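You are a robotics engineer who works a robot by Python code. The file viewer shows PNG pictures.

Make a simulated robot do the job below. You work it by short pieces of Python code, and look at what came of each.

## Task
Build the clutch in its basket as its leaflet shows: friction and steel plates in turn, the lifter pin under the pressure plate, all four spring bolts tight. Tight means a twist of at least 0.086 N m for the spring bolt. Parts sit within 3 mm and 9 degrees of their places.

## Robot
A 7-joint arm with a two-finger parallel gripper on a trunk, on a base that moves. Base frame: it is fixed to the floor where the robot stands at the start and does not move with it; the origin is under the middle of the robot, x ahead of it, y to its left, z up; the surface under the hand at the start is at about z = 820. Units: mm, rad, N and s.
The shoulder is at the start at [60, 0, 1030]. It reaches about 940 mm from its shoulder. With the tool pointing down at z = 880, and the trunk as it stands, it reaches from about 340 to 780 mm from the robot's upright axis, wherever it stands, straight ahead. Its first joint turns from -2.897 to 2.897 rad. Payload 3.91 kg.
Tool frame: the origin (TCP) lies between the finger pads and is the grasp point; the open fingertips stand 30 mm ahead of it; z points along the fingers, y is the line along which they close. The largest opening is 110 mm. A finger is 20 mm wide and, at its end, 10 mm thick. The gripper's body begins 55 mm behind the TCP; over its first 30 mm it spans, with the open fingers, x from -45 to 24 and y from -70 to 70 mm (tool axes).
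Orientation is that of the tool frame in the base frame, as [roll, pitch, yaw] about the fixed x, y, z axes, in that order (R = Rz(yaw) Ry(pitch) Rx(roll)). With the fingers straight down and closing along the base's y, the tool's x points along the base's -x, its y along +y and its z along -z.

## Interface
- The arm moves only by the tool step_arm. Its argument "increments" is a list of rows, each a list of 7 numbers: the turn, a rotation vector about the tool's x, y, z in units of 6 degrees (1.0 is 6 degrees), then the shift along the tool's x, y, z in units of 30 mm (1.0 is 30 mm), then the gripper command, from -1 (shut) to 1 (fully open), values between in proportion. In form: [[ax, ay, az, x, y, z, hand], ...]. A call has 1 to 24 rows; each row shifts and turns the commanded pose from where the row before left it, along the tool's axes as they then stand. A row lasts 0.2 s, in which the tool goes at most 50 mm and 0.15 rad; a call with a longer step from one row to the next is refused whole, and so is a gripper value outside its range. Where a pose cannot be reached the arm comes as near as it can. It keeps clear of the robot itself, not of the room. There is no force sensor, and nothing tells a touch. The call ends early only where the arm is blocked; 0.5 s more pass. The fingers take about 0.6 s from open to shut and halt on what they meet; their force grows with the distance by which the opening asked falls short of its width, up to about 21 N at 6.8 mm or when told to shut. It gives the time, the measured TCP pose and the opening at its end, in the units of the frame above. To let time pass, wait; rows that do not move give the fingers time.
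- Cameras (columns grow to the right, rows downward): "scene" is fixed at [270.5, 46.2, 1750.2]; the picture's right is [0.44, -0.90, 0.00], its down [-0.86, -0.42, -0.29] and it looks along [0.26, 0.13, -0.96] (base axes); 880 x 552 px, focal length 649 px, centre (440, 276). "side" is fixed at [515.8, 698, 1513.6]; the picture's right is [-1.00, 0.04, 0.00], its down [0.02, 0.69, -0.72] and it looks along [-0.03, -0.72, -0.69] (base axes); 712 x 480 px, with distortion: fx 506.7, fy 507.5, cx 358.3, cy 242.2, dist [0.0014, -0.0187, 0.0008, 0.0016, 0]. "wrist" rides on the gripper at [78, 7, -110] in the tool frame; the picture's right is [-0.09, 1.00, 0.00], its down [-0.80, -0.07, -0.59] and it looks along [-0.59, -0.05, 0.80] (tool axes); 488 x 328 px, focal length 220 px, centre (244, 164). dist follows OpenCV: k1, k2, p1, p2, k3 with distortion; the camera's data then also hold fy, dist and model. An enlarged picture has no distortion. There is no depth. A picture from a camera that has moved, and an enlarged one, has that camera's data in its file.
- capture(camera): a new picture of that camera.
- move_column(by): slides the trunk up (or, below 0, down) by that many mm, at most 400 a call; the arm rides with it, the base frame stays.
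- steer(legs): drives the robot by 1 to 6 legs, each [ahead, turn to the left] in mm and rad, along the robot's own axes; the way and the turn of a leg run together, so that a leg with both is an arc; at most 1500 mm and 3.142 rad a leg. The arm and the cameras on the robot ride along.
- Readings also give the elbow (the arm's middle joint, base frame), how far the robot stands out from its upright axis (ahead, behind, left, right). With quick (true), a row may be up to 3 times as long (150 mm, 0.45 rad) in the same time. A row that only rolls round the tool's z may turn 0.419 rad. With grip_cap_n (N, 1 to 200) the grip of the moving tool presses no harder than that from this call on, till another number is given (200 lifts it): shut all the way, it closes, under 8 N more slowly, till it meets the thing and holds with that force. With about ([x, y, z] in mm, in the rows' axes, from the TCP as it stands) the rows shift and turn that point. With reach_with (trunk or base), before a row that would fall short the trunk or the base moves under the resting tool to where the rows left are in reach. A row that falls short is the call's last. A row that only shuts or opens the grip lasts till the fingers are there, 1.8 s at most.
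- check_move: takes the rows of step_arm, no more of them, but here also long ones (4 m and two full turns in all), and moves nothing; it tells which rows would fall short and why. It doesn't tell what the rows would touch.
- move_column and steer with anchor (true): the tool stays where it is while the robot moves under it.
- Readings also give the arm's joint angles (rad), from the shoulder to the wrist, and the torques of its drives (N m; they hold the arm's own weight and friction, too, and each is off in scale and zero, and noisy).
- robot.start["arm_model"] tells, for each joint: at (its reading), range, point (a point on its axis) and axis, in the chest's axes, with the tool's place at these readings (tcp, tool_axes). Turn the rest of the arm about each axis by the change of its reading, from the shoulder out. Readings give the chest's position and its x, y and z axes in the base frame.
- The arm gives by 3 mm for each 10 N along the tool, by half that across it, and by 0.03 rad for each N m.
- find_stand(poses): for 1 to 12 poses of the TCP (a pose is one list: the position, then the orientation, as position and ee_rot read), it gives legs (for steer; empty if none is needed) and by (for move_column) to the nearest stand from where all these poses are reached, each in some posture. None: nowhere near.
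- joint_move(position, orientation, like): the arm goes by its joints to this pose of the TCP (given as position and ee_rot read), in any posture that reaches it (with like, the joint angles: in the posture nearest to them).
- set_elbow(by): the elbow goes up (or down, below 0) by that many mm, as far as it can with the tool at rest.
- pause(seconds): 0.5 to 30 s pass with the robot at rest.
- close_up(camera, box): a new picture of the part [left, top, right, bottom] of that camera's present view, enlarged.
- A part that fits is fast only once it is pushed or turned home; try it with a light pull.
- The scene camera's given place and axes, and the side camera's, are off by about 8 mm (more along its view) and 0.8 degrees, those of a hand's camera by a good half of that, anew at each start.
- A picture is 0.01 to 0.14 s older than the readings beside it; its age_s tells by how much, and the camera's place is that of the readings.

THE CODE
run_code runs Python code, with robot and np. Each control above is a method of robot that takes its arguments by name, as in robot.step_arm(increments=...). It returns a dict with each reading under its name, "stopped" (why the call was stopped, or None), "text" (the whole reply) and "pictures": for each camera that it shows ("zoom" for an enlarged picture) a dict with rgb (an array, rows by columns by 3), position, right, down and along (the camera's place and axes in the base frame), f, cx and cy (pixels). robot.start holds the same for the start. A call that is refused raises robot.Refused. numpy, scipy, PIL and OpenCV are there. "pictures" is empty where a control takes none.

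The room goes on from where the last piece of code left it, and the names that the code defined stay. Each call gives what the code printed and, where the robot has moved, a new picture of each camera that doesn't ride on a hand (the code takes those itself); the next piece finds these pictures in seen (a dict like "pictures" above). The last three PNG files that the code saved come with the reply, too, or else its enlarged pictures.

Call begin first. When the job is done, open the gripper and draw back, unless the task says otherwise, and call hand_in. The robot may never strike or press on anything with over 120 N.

Request:
begin()

```text
The code runs in /workdir/runs/start0.
time_s: 0.0
position: [453.7, -127.9, 1159.9]
ee_rot: [-3.141, 0.0, -3.141]
grip_width: 110.4
joint angles: [0.253, 0.07, -0.063, 1.726, 0.005, 1.344, -0.316]
joint torques: [-0.27, -11.76, 1.01, -8.37, 0.04, 0.04, -0.1]
elbow: [123.0, -18.3, 1405.6]
trunk travel left (down, up): [-475.0, 135.0]
robot x, y, heading: [1.9, 3.1, 0.003]
stands out: [503.0, 250.0, 258.0, 258.0]
chest position: [-0.6, -1.3, 1029.4]
chest axes: [[1.0, 0.0, 0.0], [0.0, 1.0, 0.0], [0.0, 0.0, 1.0]]
at 0 s; pictures: scene, side
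```

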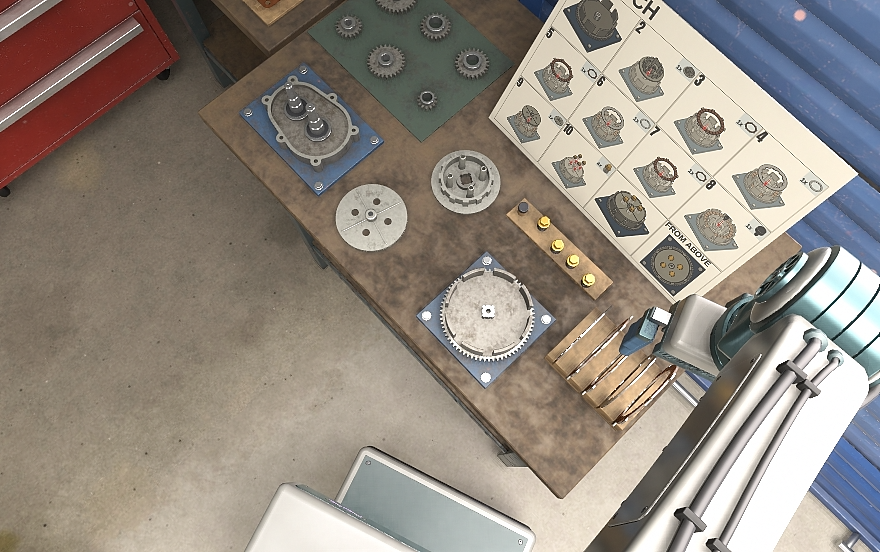

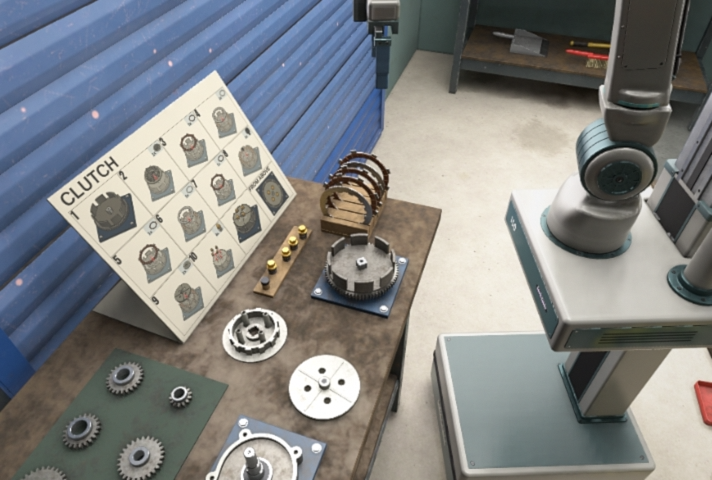

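```python
from PIL import Image
import json
print({k:v for k,v in robot.start.items() if k not in('pictures',)})
def save(p,n):
    Image.fromarray(np.asarray(p['rgb']).astype(np.uint8)).save(n)
r=robot.close_up(camera='scene',box=[490,0,870,310]); save(r['pictures']['zoom'],'a.png')
print(r['pictures']['zoom']['rgb'].shape, {k:v for k,v in r['pictures']['zoom'].items() if k!='rgb'})
r=robot.close_up(camera='side',box=[40,60,310,350]); save(r['pictures']['zoom'],'b.png')
r=robot.capture(camera='wrist'); save(r['pictures']['wrist'],'c.png')
```

```text
{'stopped': None, 'text': 'time_s: 0.0\nposition: [453.7, -127.9, 1159.9]\nee_rot: [-3.141, 0.0, -3.141]\ngrip_width: 110.4\njoint angles: [0.253, 0.07, -0.063, 1.726, 0.005, 1.344, -0.316]\njoint torques: [-0.27, -11.76, 1.01, -8.37, 0.04, 0.04, -0.1]\nelbow: [123.0, -18.3, 1405.6]\ntrunk travel left (down, up): [-475.0, 135.0]\nrobot x, y, heading: [1.9, 3.1, 0.003]\nstands out: [503.0, 250.0, 258.0, 258.0]\nchest position: [-0.6, -1.3, 1029.4]\nchest axes: [[1.0, 0.0, 0.0], [0.0, 1.0, 0.0], [0.0, 0.0, 1.0]]', 'time_s': 0.0, 'position': [453.7, -127.9, 1159.9], 'ee_rot': [-3.141, 0.0, -3.141], 'grip_width': 110.4, 'joint angles': [0.253, 0.07, -0.063, 1.726, 0.005, 1.344, -0.316], 'joint torques': [-0.27, -11.76, 1.01, -8.37, 0.04, 0.04, -0.1], 'elbow': [123.0, -18.3, 1405.6], 'trunk travel left (down, up)': [-475.0, 135.0], 'robot x, y, heading': [1.9, 3.1, 0.003], 'stands out': [503.0, 250.0, 258.0, 258.0], 'chest position': [-0.6, -1.3, 1029.4], 'chest axes': [[1.0, 0.0, 0.0], [0.0, 1.0, 0.0], [0.0, 0.0, 1.0]], 'arm_model': {'at': [0.25255, 0.07034, -0.06301, 1.72665, 0.00454, 1.34478, -0.31625], 'range': [[-2.86234, 2.86234], [-1.46608, 2.05949], [-2.56563, 2.56563], [0.03491, 2.56563], [-2.86234, 2.86234], [-2.00713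, 2.00713], [-3.00197, 3.00197]], 'point': [[60.0, 0.0, -159.9], [60.0, 0.0, 0.1], [67.7, -2.0, 113.8], [121.6, -18.4, 376.5], [233.5, -54.9, 388.2], [453.9, -127.0, 334.9], [453.9, -127.0, 264.9]], 'axis': [[0.0, 0.0, -1.0], [0.2499, 0.9683, 0.0], [0.068, -0.0176, 0.9975], [0.3102, 0.9507, -0.0044], [0.9262, -0.3032, -0.224], [0.3112, 0.9504, 0.0], [0.0001, 0.0, -1.0]], 'slides': [False, False, False, False, False, False, False], 'tcp': [453.9, -127.1, 129.9], 'tool_axes': [[-1.0, 0.0001, -0.0001], [0.0001, 1.0, 0.0], [0.0001, 0.0, -1.0]]}}
(552, 880, 3) {'position': array([ 270.5,   46.2, 1750.2]), 'right': array([ 0.4402, -0.8979,  0.    ]), 'down': array([-0.8605, -0.4219, -0.2856]), 'along': array([ 0.2565,  0.1257, -0.9583]), 'f': 1155.3, 'cx': 96.5, 'cy': 491.5, 'age_s': 0.088}
at 0 s; pictures: a.png, b.png, c.png
```

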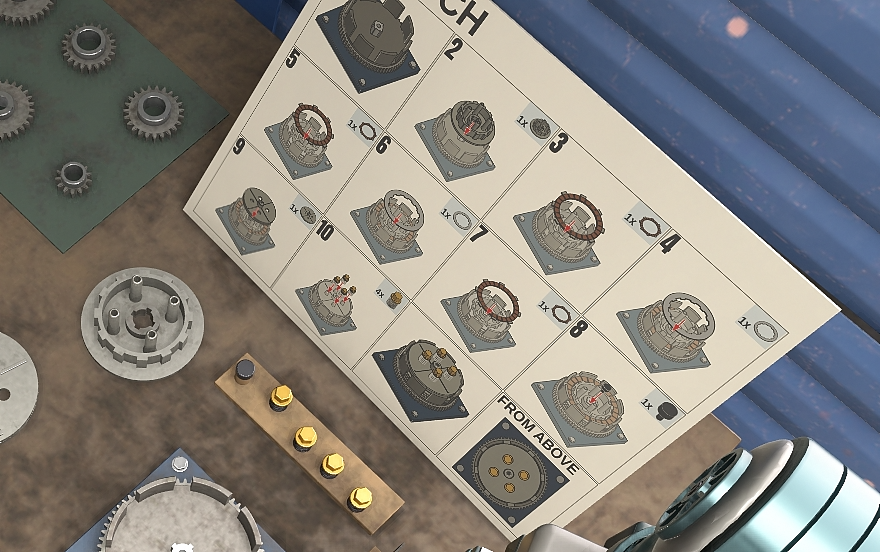

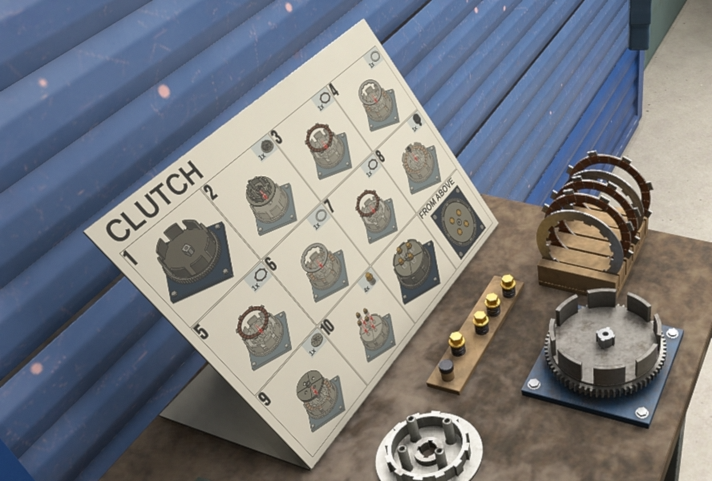

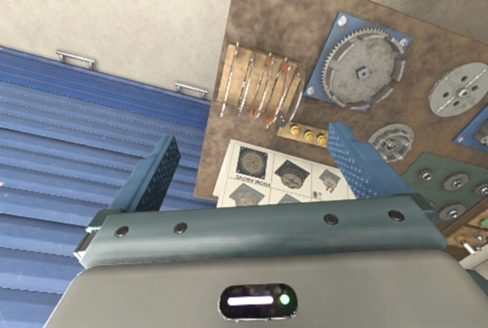

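```python
def zoom(cam,box,n):
    r=robot.close_up(camera=cam,box=box); p=r['pictures']['zoom']; save(p,n); return p
zoom('scene',[500,0,700,125],'a.png')
zoom('scene',[655,85,855,210],'b.png')
zoom('scene',[500,85,700,210],'c.png')
```

```text
at 0 s; pictures: a.png, b.png, c.png
```

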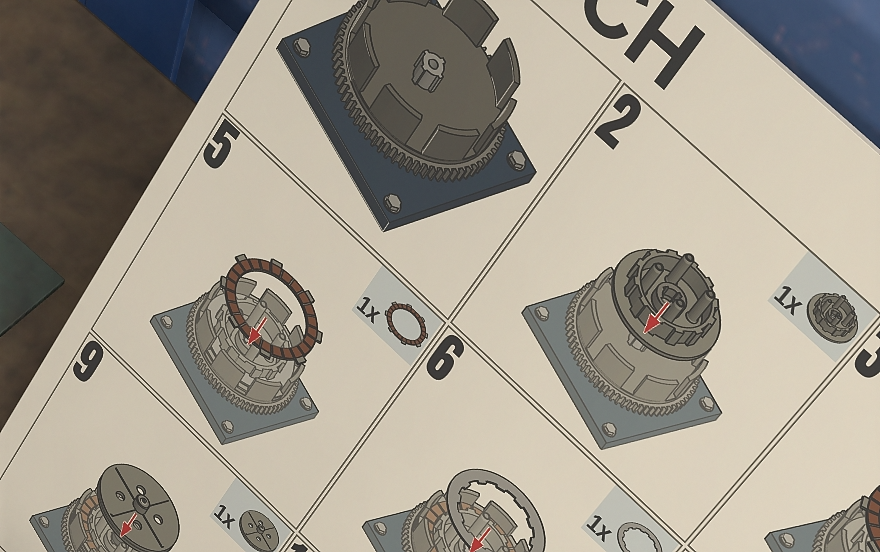

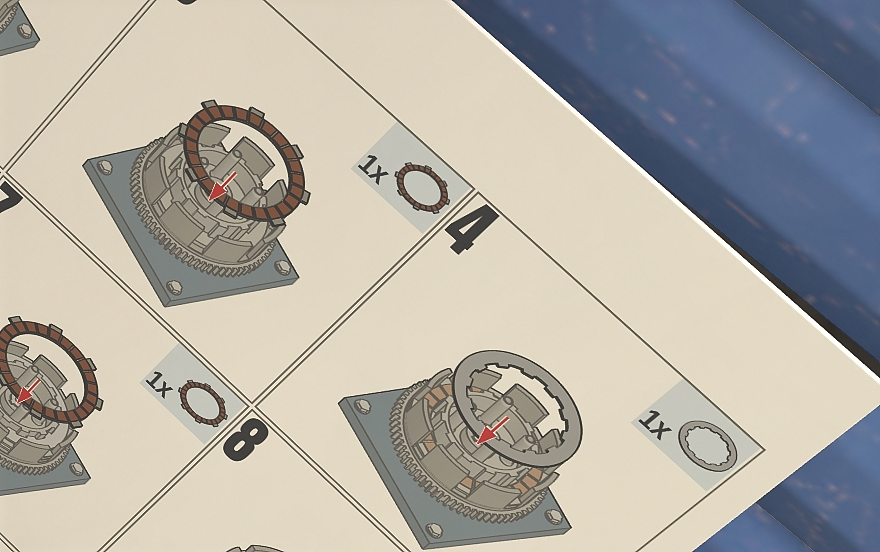

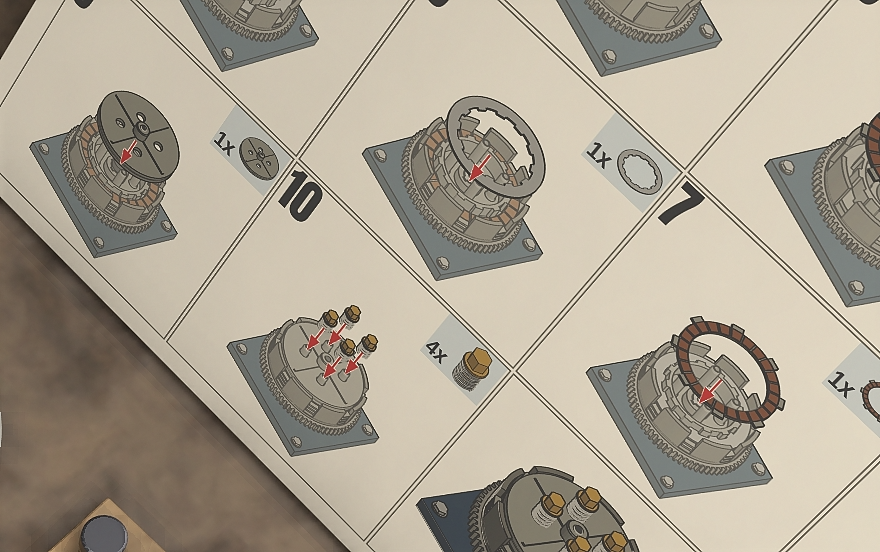

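```python
zoom('scene',[585,180,785,305],'a.png')
zoom('scene',[400,240,600,395],'b.png')
zoom('scene',[325,135,525,260],'c.png')
```

```text
at 0 s; pictures: a.png, b.png, c.png
```

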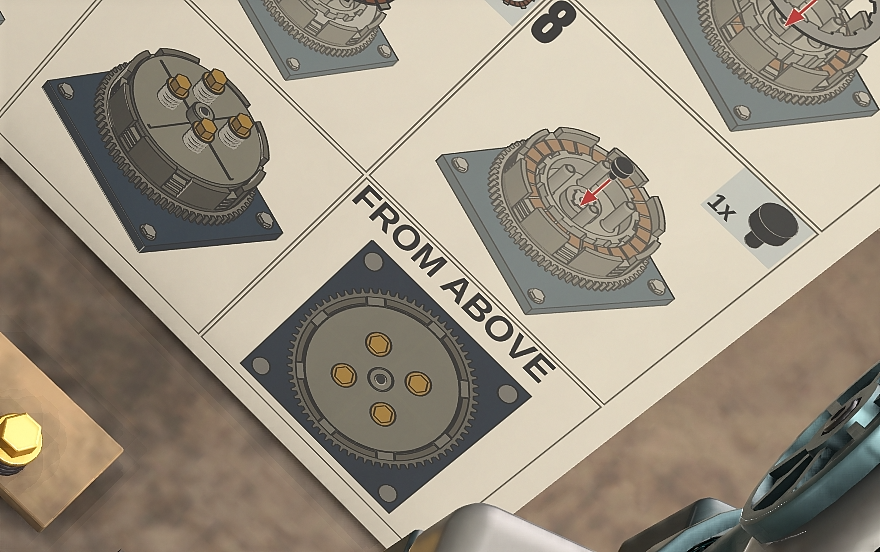

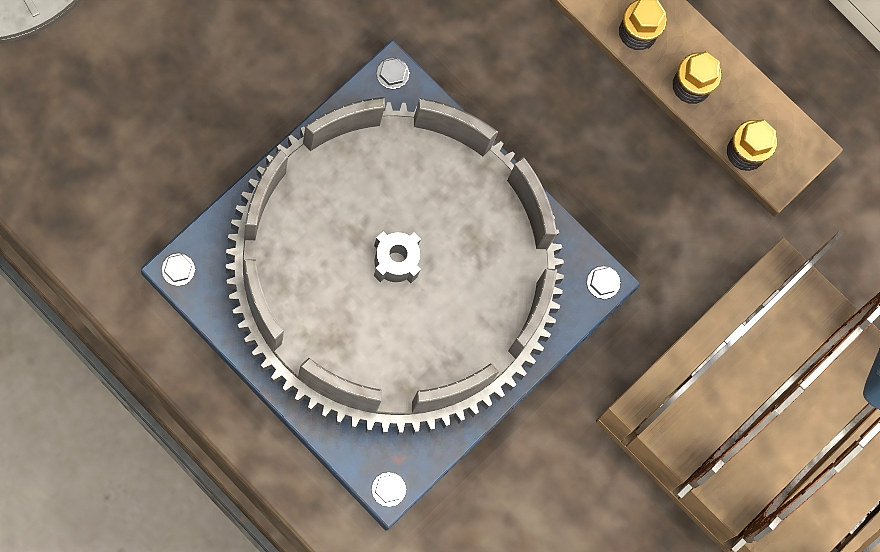

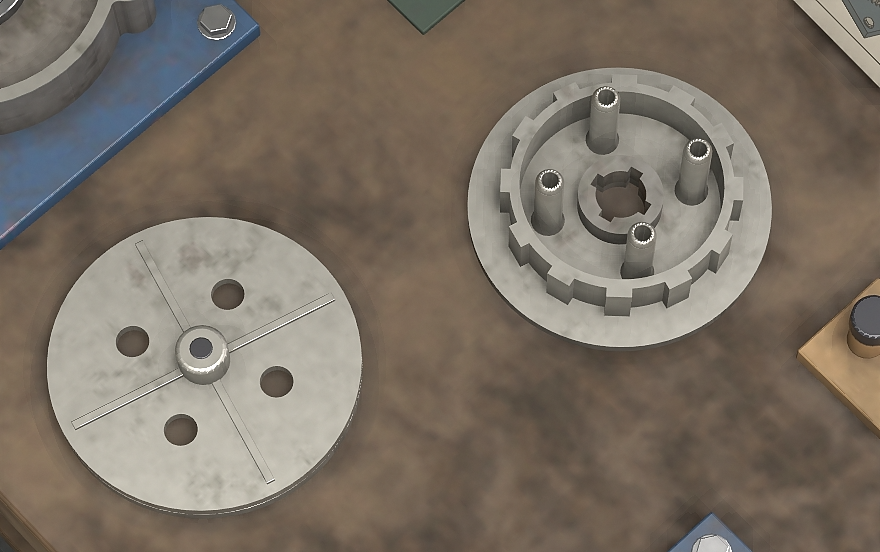

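```python
zoom('scene',[520,295,720,440],'a.png')
zoom('side',[290,140,440,245],'b.png')
zoom('side',[215,215,425,365],'c.png')
```

```text
at 0 s; pictures: a.png, b.png, c.png
```

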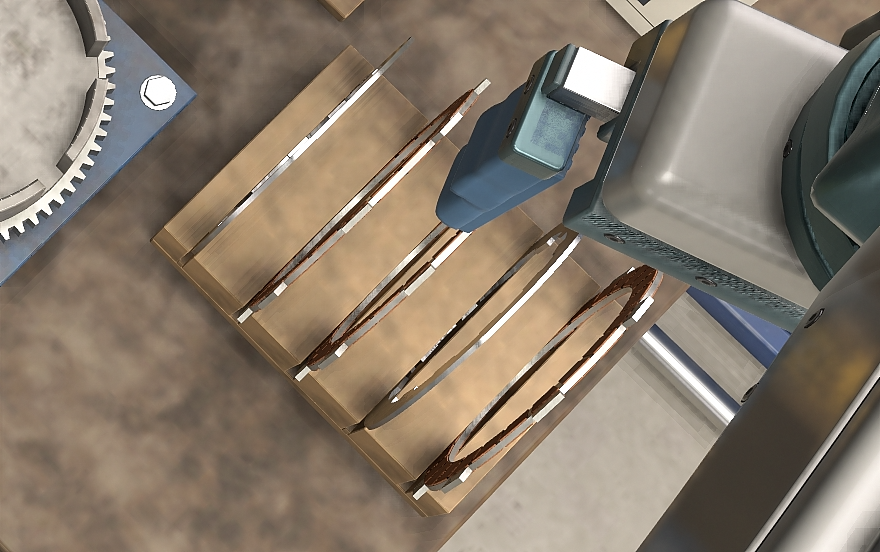

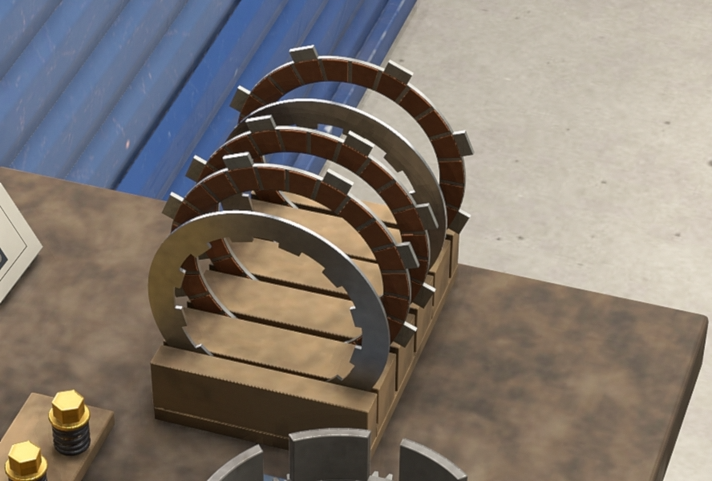

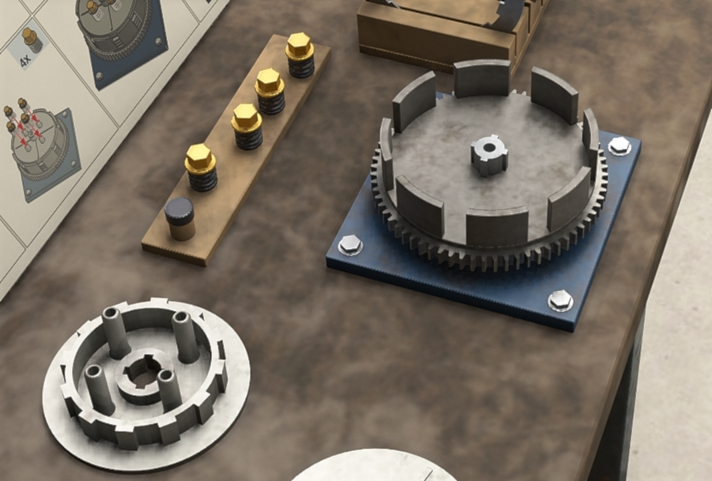

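```python
import time, cv2
from scipy.spatial.transform import Rotation as Rot
from scipy.optimize import least_squares
np.set_printoptions(precision=2,suppress=True,linewidth=150)
def ray(p,u,v):
    d=np.array(p['along'])+(u-p['cx'])/p['f']*np.array(p['right'])+(v-p['cy'])/p.get('fy',p['f'])*np.array(p['down'])
    return np.array(p['position'],float),d/np.linalg.norm(d)
def hit(p,u,v,z):
    o,d=ray(p,u,v); return o+d*(z-o[2])/d[2]
def proj(p,X):
    X=np.asarray(X,float)-np.array(p['position'])
    z=X@np.array(p['along'])
    return np.stack([p['cx']+p['f']*(X@np.array(p['right']))/z,p['cy']+p.get('fy',p['f'])*(X@np.array(p['down']))/z],-1)
def tri(*obs):
    A=np.zeros((3,3));b=np.zeros(3);rs=[]
    for p,u,v in obs:
        o,d=ray(p,u,v);M=np.eye(3)-np.outer(d,d);A+=M;b+=M@o;rs.append((o,M))
    X=np.linalg.solve(A,b)
    return X,[round(float(np.linalg.norm(M@(X-o))),2) for o,M in rs]
sb=zoom('scene',[400,240,600,395],'a.png')
sh=zoom('scene',[325,135,525,260],'a.png')
sr=zoom('scene',[520,295,720,440],'a.png')
db=zoom('side',[215,215,425,365],'a.png')
dr=zoom('side',[290,140,440,245],'a.png')
print({k:v for k,v in db.items() if k!='rgb'})
for n,a,b in [('shaft',(sb,398,253),(db,489,148)),('b1',(sb,393,72),(db,350,243)),('b2',(sb,177,269),(db,560,299)),('b3',(sb,388,489),(db,619,144)),
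  ('bolt1',(sb,760,136),(db,300,42)),('bolt2',(sb,704,68),(db,269,78)),('post',(sh,606,97),(db,94,371)),('post',(sh,698,148),(db,111,313)),('post',(sh,642,233),(db,181,317)),('post',(sh,550,180),(db,166,376))]:
    print(n,*tri(a,b))
import os; os.remove('a.png')
```

```text
{'position': array([ 515.8,  698. , 1513.6]), 'right': array([-1.  ,  0.04,  0.  ]), 'down': array([ 0.02,  0.69, -0.72]), 'along': array([-0.03, -0.72, -0.69]), 'f': 1627.1, 'cx': 479.3, 'cy': 87.2, 'age_s': 0.077}
shaft [489.41  79.15 869.02] [0.76, 0.76]
b1 [567.03 114.97 834.38] [1.08, 1.08]
b2 [453.67 158.   833.85] [0.35, 0.35]
b3 [410.98  43.31 831.67] [0.43, 0.43]
bolt1 [600.68 -31.03 851.72] [2.48, 2.48]
bolt2 [617.35   0.54 852.32] [2.35, 2.35]
post [689.72 215.05 861.38] [2.49, 2.49]
post [686.36 178.7  860.58] [2.69, 2.69]
post [650.26 182.4  860.04] [2.09, 2.09]
post [654.   218.87 860.54] [2.1, 2.1]
at 0 s; pictures: 016_zoom.png, 017_zoom.png, 018_zoom.png
```

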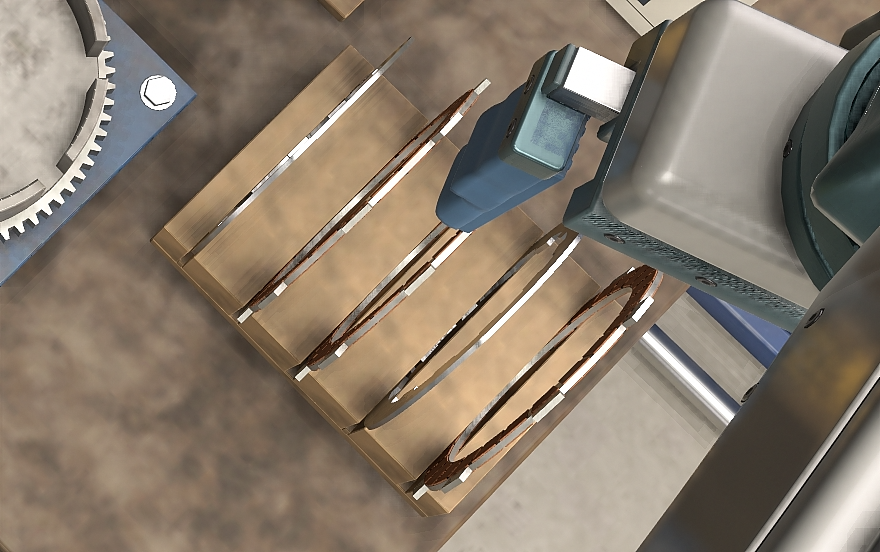

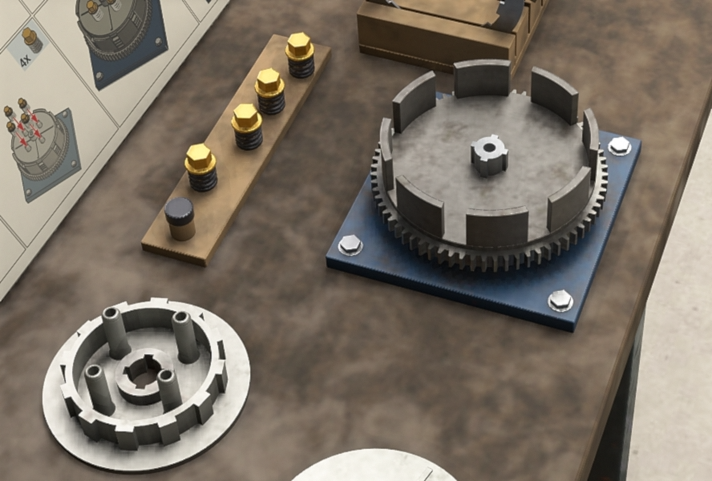

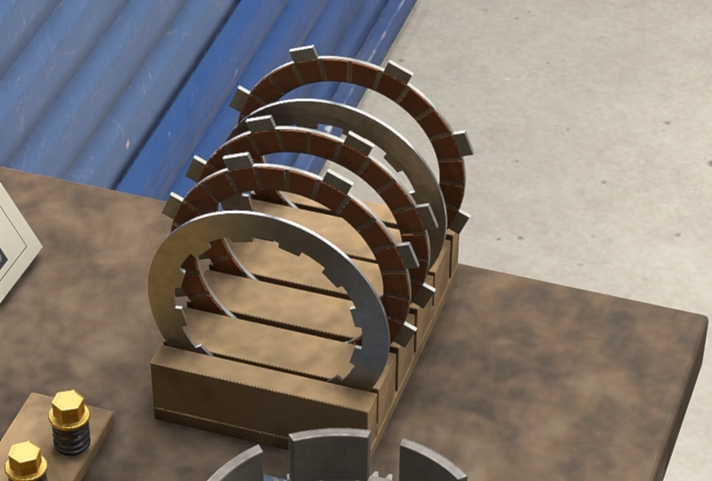

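```python
S0=robot.start['pictures']
for n,a,b in [('bl',(489,117),(184,343)),('br',(676,305),(297,197)),('tr',(858,174),(217,71))]:
    print(n,*tri((S0['scene'],*a),(S0['side'],*b)))
st={'last':robot.start,'g':1.0}
def pose(r=None):
    r=r or st['last']
    return np.array(r['position'],float),Rot.from_euler('xyz',r['ee_rot']).as_matrix()
st['p'],st['R']=pose()
def Rz(a): return Rot.from_euler('z',a,degrees=True).as_matrix()
def Rx(a): return Rot.from_euler('x',a,degrees=True).as_matrix()
def Ry(a): return Rot.from_euler('y',a,degrees=True).as_matrix()
RD=np.diag([-1.,1,-1])
def down(yaw=0): return Rz(yaw)@RD
def gv(w): return float(np.clip(w/55.-1,-1,1))
def mkrows(p0,R0,p1,R1,g,step=35,astep=0.12):
    rv=Rot.from_matrix(R0.T@R1).as_rotvec(); d=np.asarray(p1,float)-p0
    n=max(1,int(np.ceil(max(np.linalg.norm(d)/step,np.linalg.norm(rv)/astep)-1e-9)))
    rows=[];R=R0.copy()
    for i in range(n):
        rows.append([*(rv/n/np.radians(6)).tolist(),*(R.T@d/n/30).tolist(),g])
        R=R@Rot.from_rotvec(rv/n).as_matrix()
    return rows
def err():
    p,R=pose(); return p-st['p'],np.degrees(Rot.from_matrix(R@st['R'].T).as_rotvec())
def show(tag=''):
    r=st['last'];e,a=err()
    print(tag,'t',r['time_s'],'pos',r['position'],'err',e,a,'w',r['grip_width'],'q',np.array(r['joint angles']),'stop',r['stopped'])
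def run(rows,**kw):
    for i in range(0,len(rows),24):
        r=robot.step_arm(increments=rows[i:i+24],**kw); st['last']=r
        if r['stopped']:
            print('STOPPED',r['text']); st['p'],st['R']=pose(); return False
    return True
def go(p=None,R=None,w=None,step=35,astep=0.12,quiet=False,**kw):
    p=st['p'] if p is None else np.array(p,float); R=st['R'] if R is None else R
    if w is not None: st['g']=gv(w)
    rows=mkrows(st['p'],st['R'],p,R,st['g'],step,astep)
    ok=run(rows,**kw)
    if ok: st['p'],st['R']=p.copy(),R.copy()
    if not quiet: show()
    if not ok: raise RuntimeError('stopped')
def grip(w,**kw):
    st['g']=gv(w); run([[0,0,0,0,0,0,st['g']]],**kw); show('grip')
go([470,79,1020],down(0))
print(st['last']['text'], st['last']['pictures'].keys())
r=robot.capture(camera='wrist'); save(r['pictures']['wrist'],'c.png'); print(r['text'],{k:v for k,v in r['pictures']['wrist'].items() if k!='rgb'})
```

```text
bl [783.39 213.34 831.72] [4.2, 4.2]
br [ 623.52 -160.89  826.74] [6.3, 6.3]
tr [ 758.43 -235.32 1079.4 ] [6.52, 6.52]
 t 2.1 pos [471.0, 79.8, 1022.0] err [1.  0.8 2. ] [-0.15 -0.    0.03] w 110.4 q [-0.06  0.2   0.15  1.99 -0.04  0.96  0.23] stop None
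time_s: 2.1
position: [471.0, 79.8, 1022.0]
ee_rot: [-3.139, 0.0, -3.141]
grip_width: 110.4
joint angles: [-0.056, 0.195, 0.15, 1.988, -0.037, 0.962, 0.227]
joint torques: [0.17, -13.38, 1.27, -7.11, 0.15, -0.05, -0.08]
elbow: [168.5, 11.3, 1396.8]
joints allow a turn about the tool's z of: [2.793, -3.316]
trunk travel left (down, up): [-475.0, 135.0]
robot x, y, heading: [1.9, 3.1, 0.003]
stands out: [523.0, 250.0, 258.0, 258.0]
chest position: [-0.8, -1.4, 1029.5]
chest axes: [[1.0, 0.0, 0.0002], [0.0, 1.0, 0.0001], [-0.0002, -0.0001, 1.0]] dict_keys([])
taken {'position': array([ 392.5,   86.5, 1131.3]), 'right': array([ 0.09,  1.  , -0.  ]), 'down': array([ 0.8 , -0.07,  0.6 ]), 'along': array([ 0.59, -0.05, -0.8 ]), 'f': 219.6, 'cx': 244.0, 'cy': 164.0, 'age_s': 0.037}
at 2 s; pictures: scene, side, c.png
```

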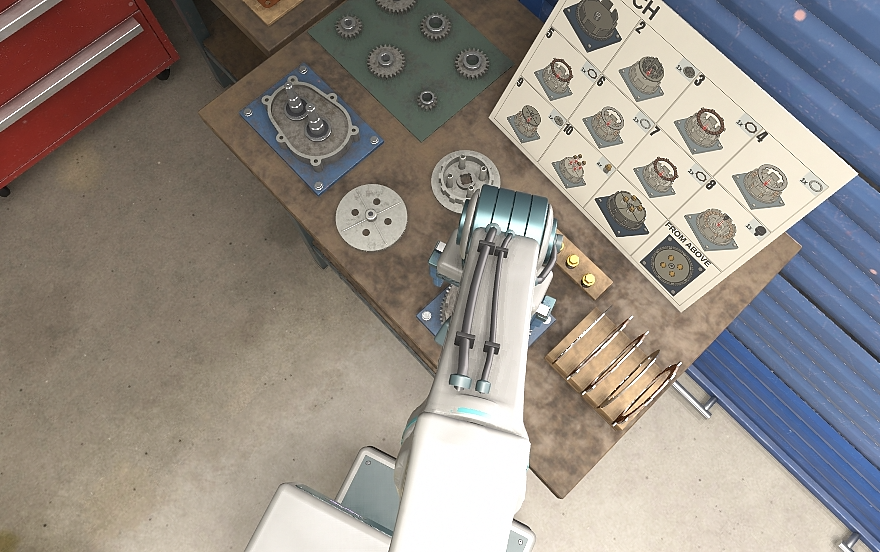

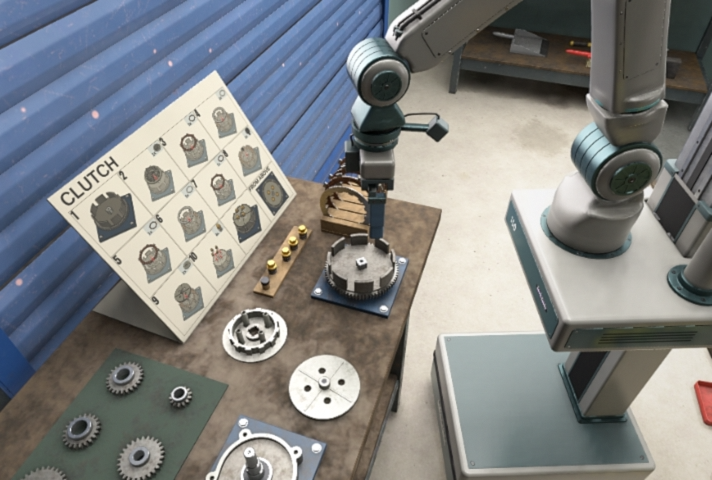

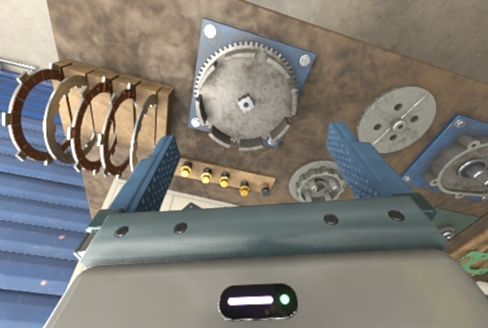

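```python
st['last']=robot.pause(seconds=1); show()
go([470,79,1020],down(90))
st['last']=robot.pause(seconds=1); show()
f1=zoom('side',[300,100,460,260],'a.png')
grip(30)
f2=zoom('side',[320,150,440,250],'b.png')
r=robot.capture(camera='wrist'); save(r['pictures']['wrist'],'c.png')
```

```text
t 3.1 pos [470.8, 80.2, 1021.8] err [0.8 1.2 1.8] [-0.03 -0.    0.03] w 110.4 q [-0.06  0.19  0.15  1.99 -0.04  0.96  0.23] stop None
 t 6.4 pos [469.1, 80.6, 1020.4] err [-0.9  1.6  0.4] [-0.06  0.03 -0.13] w 110.4 q [ 0.11  0.2   0.34  1.99 -0.08  0.96 -1.29] stop None
 t 7.4 pos [469.3, 80.7, 1020.3] err [-0.7  1.7  0.3] [-0.06  0.03 -0.01] w 110.4 q [ 0.11  0.2   0.34  1.99 -0.08  0.96 -1.3 ] stop None
grip t 8.4 pos [469.4, 81.0, 1020.2] err [-0.6  2.   0.2] [-0.11  0.03 -0.01] w 29.7 q [ 0.11  0.2   0.34  1.99 -0.08  0.96 -1.29] stop None
at 8 s; pictures: scene, side, a.png, b.png, c.png
```

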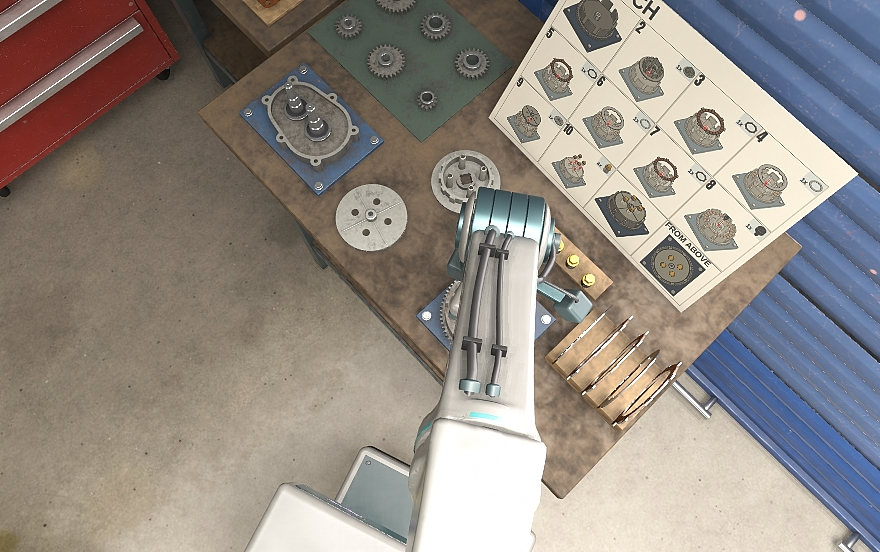

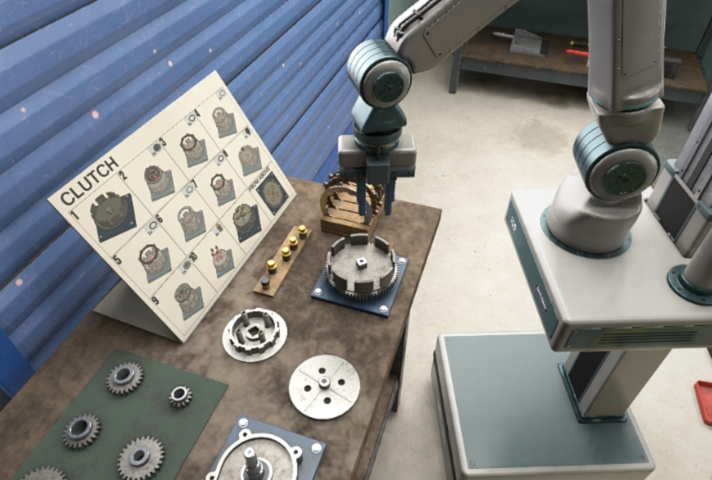

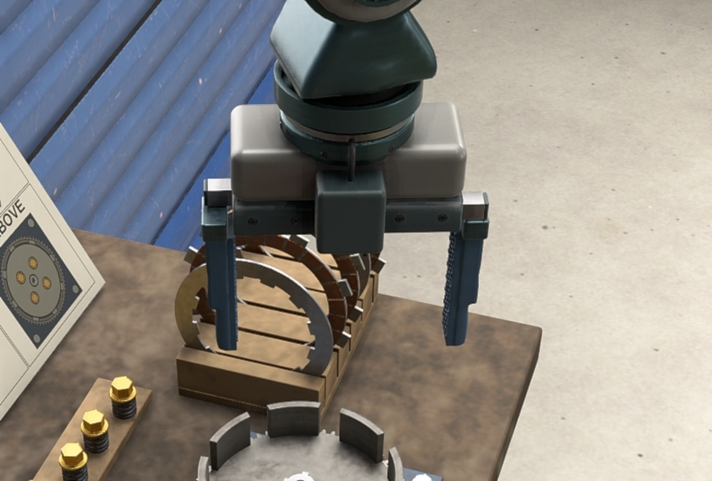

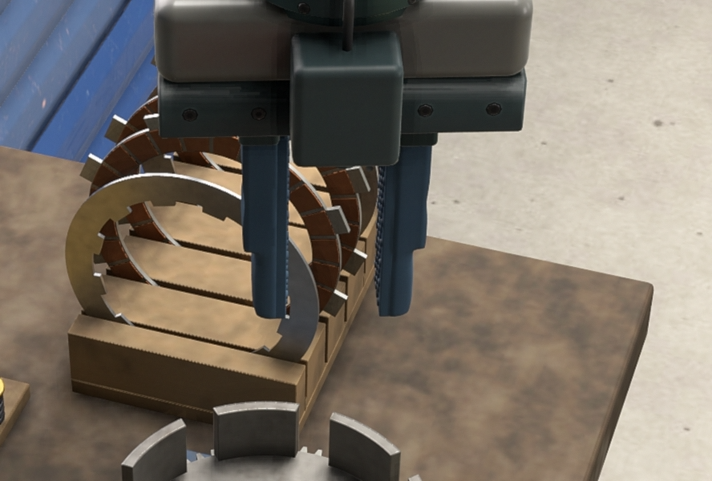

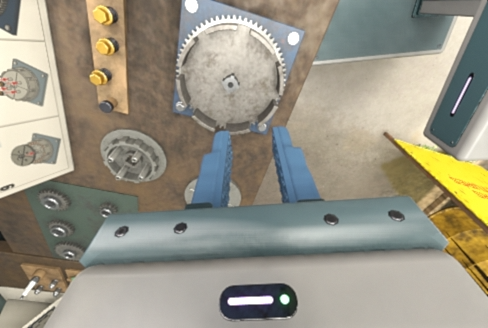

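```python
import pickle
SZ={'scene':(880,552),'side':(712,480),'wrist':(488,328)}
def cz(cam,box):
    return robot.close_up(camera=cam,box=[int(round(b)) for b in box])['pictures']['zoom']
def big(cam,n=3,box=None,scale=None):
    W,H=SZ[cam]
    box=box or [0,0,W,H]
    tw,th=W/n,H/n
    nx=int(np.ceil((box[2]-box[0])/(tw-4)));ny=int(np.ceil((box[3]-box[1])/(th-4)))
    xs=np.linspace(box[0],max(box[0],box[2]-tw),nx);ys=np.linspace(box[1],max(box[1],box[3]-th),ny)
    T=[cz(cam,[x,y,min(W,x+tw),min(H,y+th)]) for y in ys for x in xs]
    f=T[0]['f']
    x0=min(-t['cx']*f/t['f'] for t in T);x1=max((W-t['cx'])*f/t['f'] for t in T)
    y0=min(-t['cy']*f/t['f'] for t in T);y1=max((H-t['cy'])*f/t['f'] for t in T)
    ow,oh=int(x1-x0),int(y1-y0); out=np.zeros((oh,ow,3),np.uint8)
    for t in T:
        s=f/t['f']; M=np.array([[s,0,-t['cx']*s-x0],[0,s,-t['cy']*s-y0]])
        im=cv2.warpAffine(np.asarray(t['rgb'],np.uint8),M,(ow,oh),flags=cv2.INTER_LINEAR,borderMode=cv2.BORDER_REPLICATE)
        m=cv2.warpAffine(np.ones((H,W),np.uint8),M,(ow,oh),flags=cv2.INTER_NEAREST)
        out[m>0]=im[m>0]
    o={k:T[0][k] for k in('position','right','down','along')}
    o.update(rgb=out,f=f,cx=-x0,cy=-y0,cam=cam,tool=pose())
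    return o
t0=time.time()
grip(110)
CAL=[]
CAL.append(big('wrist',2)); print(time.time()-t0, CAL[0]['rgb'].shape, CAL[0]['f'],CAL[0]['cx'],CAL[0]['cy'])
save(CAL[0],'a.png')
p=CAL[0];P,R=pose()
np.set_printoptions(precision=4)
print(R.T@(p['position']-P),R.T@p['right'],R.T@p['down'],R.T@p['along'])
print(cz('wrist',[0,0,244,164])['cx'],cz('wrist',[122,82,366,246])['cx'],cz('wrist',[122,82,366,246])['cy'])
np.set_printoptions(precision=2)
```

```text
grip t 9.4 pos [469.5, 81.1, 1020.0] err [-0.5  2.1  0. ] [-0.11  0.03 -0.01] w 109.9 q [ 0.11  0.2   0.34  1.99 -0.08  0.96 -1.29] stop None
7.5129780769348145 (656, 976, 3) 439.3 488.0 328.0
[  77.2224    6.6498 -110.4419] [-0.0878  0.9961 -0.0016] [-0.7999 -0.0715 -0.5958] [-0.5936 -0.0511  0.803 ]
488.0 244.0 164.0
at 9 s; pictures: scene, side, a.png
```

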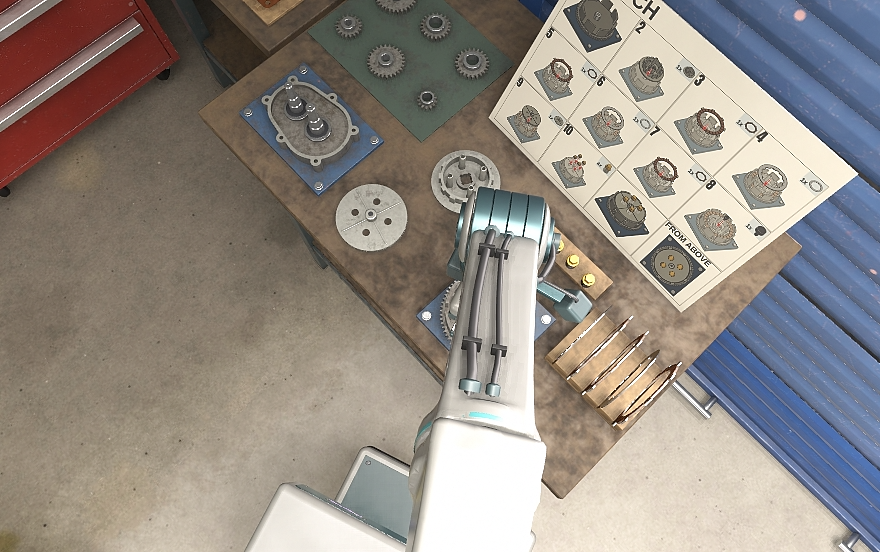

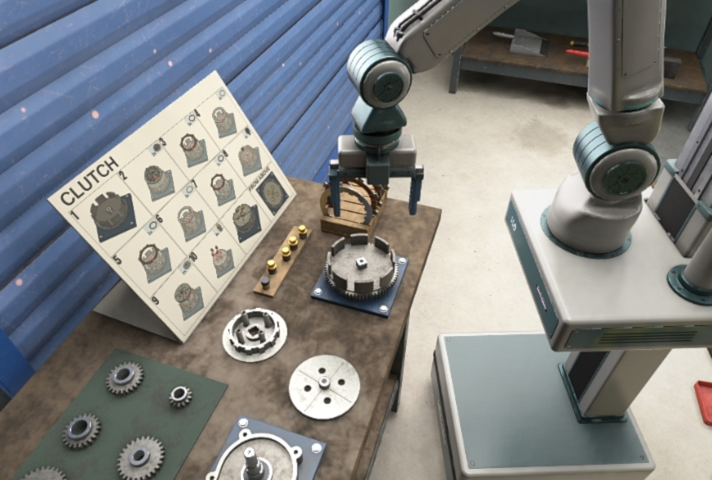

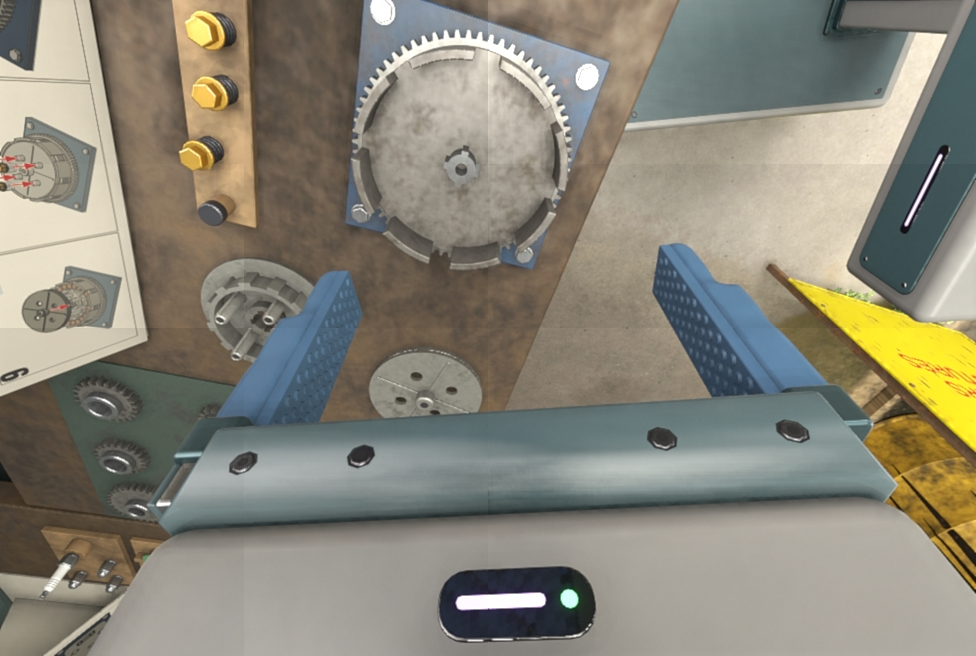

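```python
def settle(s=0.5):
    st['last']=robot.pause(seconds=s)
def wbig(n=3): return big('wrist',n,[0,0,475,205])
CAL=[wbig()]
poses=[([540,60,1000],down(60)),([560,120,960],down(0)),([520,60,960],down(-45)),([540,130,1000],down(-100)),([560,100,1000],down(-60)@Ry(25)),([560,60,1050],down(10)@Ry(30))]
for P,R in poses:
    go(P,R); settle(1.0); CAL.append(wbig())
ims=[cv2.resize(c['rgb'],None,fx=0.4,fy=0.4,interpolation=cv2.INTER_AREA) for c in CAL[1:]]
h=min(i.shape[0] for i in ims);w=min(i.shape[1] for i in ims)
ims=[i[:h,:w] for i in ims]
Image.fromarray(np.vstack([np.hstack(ims[i:i+2]) for i in (0,2,4)])).save('a.png')
```

```text
t 10.9 pos [540.1, 62.4, 998.6] err [ 0.1  2.4 -1.4] [ 0.19  0.33 -0.15] w 109.9 q [ 0.05  0.38  0.23  1.79 -0.1   0.98 -0.83] stop None
 t 14.1 pos [561.2, 121.3, 959.3] err [ 1.2  1.3 -0.7] [ 0.03  0.34 -0.03] w 109.9 q [-0.22  0.5   0.02  1.72 -0.01  0.93  0.24] stop None
 t 16.9 pos [520.6, 60.5, 959.1] err [ 0.6  0.5 -0.9] [-0.11 -0.06 -0.18] w 109.9 q [-0.27  0.39 -0.17  1.92  0.09  0.84  0.85] stop None
 t 20.0 pos [539.6, 132.0, 1000.9] err [-0.4  2.   0.9] [-0.12 -0.01  0.1 ] w 109.9 q [-0.54  0.42 -0.35  1.75  0.17  1.    1.87] stop None
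 t 22.9 pos [559.4, 101.8, 999.2] err [-0.6  1.8 -0.8] [-0.1  -0.09  0.36] w 109.9 q [-0.12  0.54 -0.1   1.59  0.45  1.27  0.88] stop None
 t 26.6 pos [560.1, 60.8, 1050.6] err [0.1 0.8 0.6] [0.12 0.05 0.16] w 109.9 q [-0.09  0.66  0.07  1.24 -0.05  1.76 -0.02] stop None
at 28 s; pictures: scene, side, a.png
```

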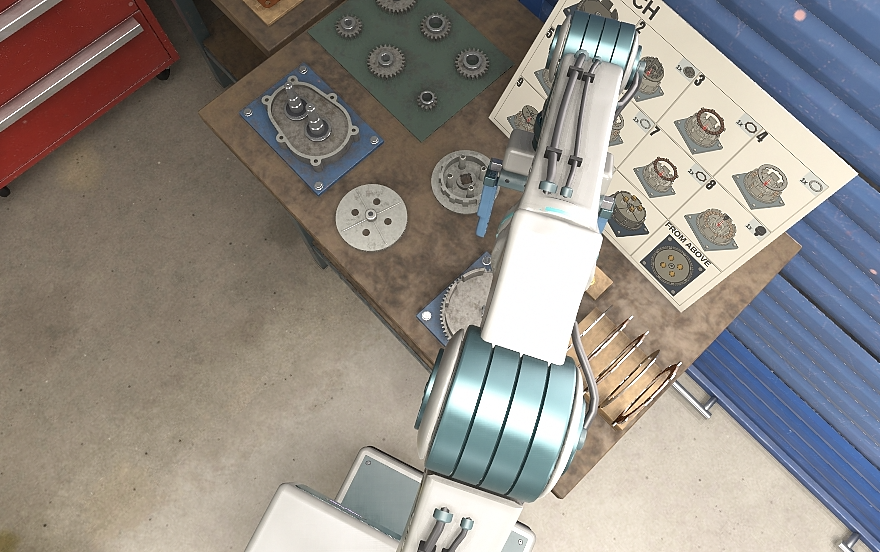

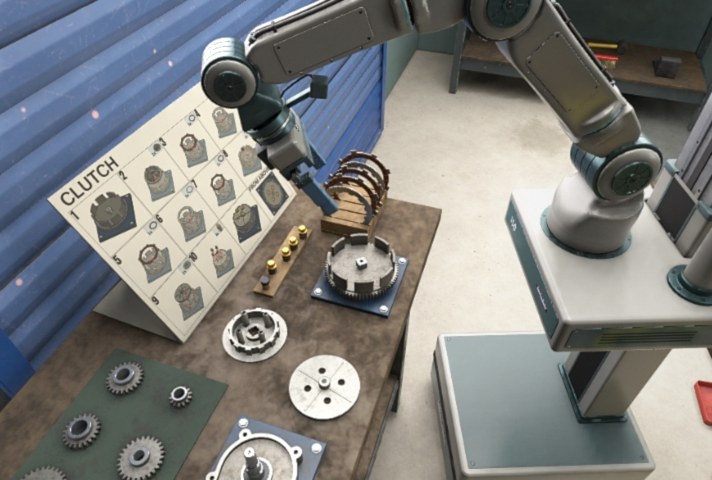

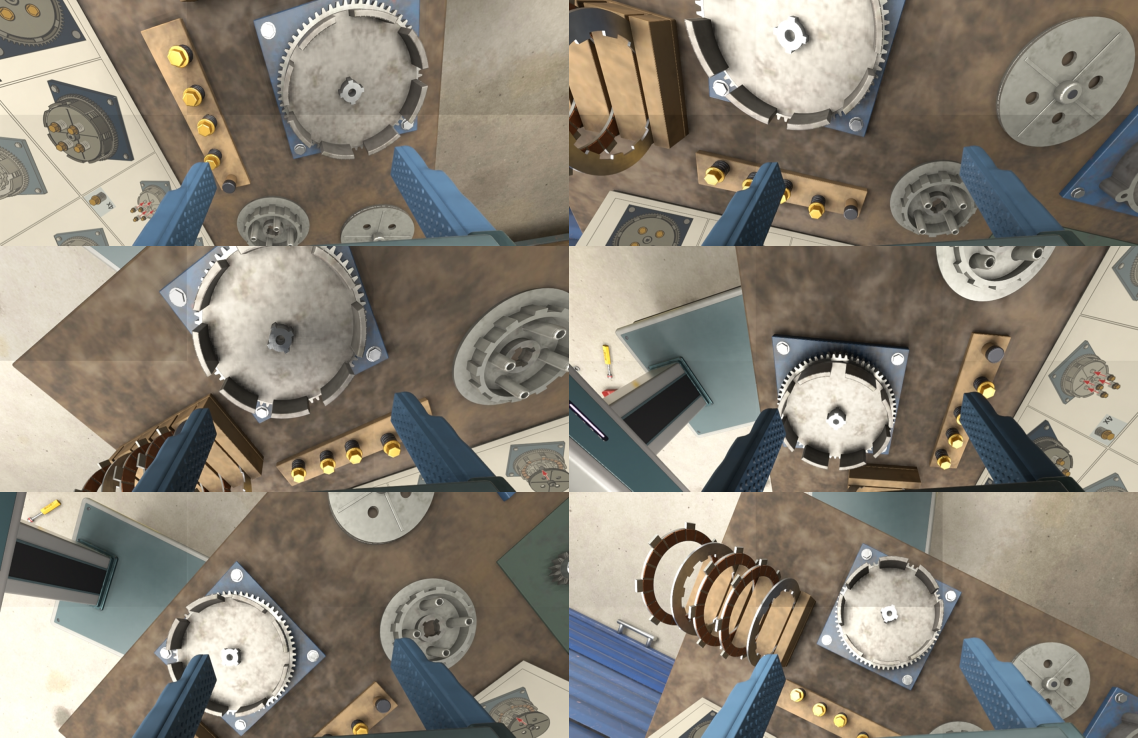

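```python
go([480,-60,1120],down(0)); go([400,-260,1160],down(-20))
SC=big('scene',4,[290,100,720,500]); SD=big('side',4,[170,140,450,440])
def ortho(p,z,x0,x1,y0,y1,res=0.5):
    # picture: right = +x, up = +y
    xs=np.arange(x0,x1,res)+res/2; ys=np.arange(y1,y0,-res)-res/2
    X,Y=np.meshgrid(xs,ys); P=np.stack([X,Y,np.full_like(X,z)],-1)
    uv=proj(p,P)-0.5
    bad=((P-p['position'])@p['along'])<10
    uv[bad]=-100
    return cv2.remap(np.asarray(p['rgb'],np.uint8),uv[...,0].astype(np.float32),uv[...,1].astype(np.float32),cv2.INTER_CUBIC)
B=(320,780,-200,380)
Image.fromarray(np.hstack([ortho(p,820,*B,res=0.8) for p in (SC,SD)])).save('a.png')
Image.fromarray(np.hstack([ortho(p,820,*B,res=0.8) for p in (CAL[1],CAL[5])])).save('b.png')
pickle.dump((CAL,SC,SD),open('cal.pkl','wb'))
```

```text
t 29.1 pos [480.8, -60.0, 1119.7] err [ 0.8  0.  -0.3] [ 0.21  0.23 -0.15] w 109.9 q [ 0.11  0.12 -0.03  1.78  0.01  1.24 -0.15] stop None
 t 31.0 pos [402.2, -257.1, 1159.6] err [ 2.2  2.9 -0.4] [ 0.1  -0.16  0.14] w 109.9 q [ 0.4   0.11 -0.28  1.68  0.04  1.35 -0.33] stop None
at 31 s; pictures: scene, side, a.png, b.png
```

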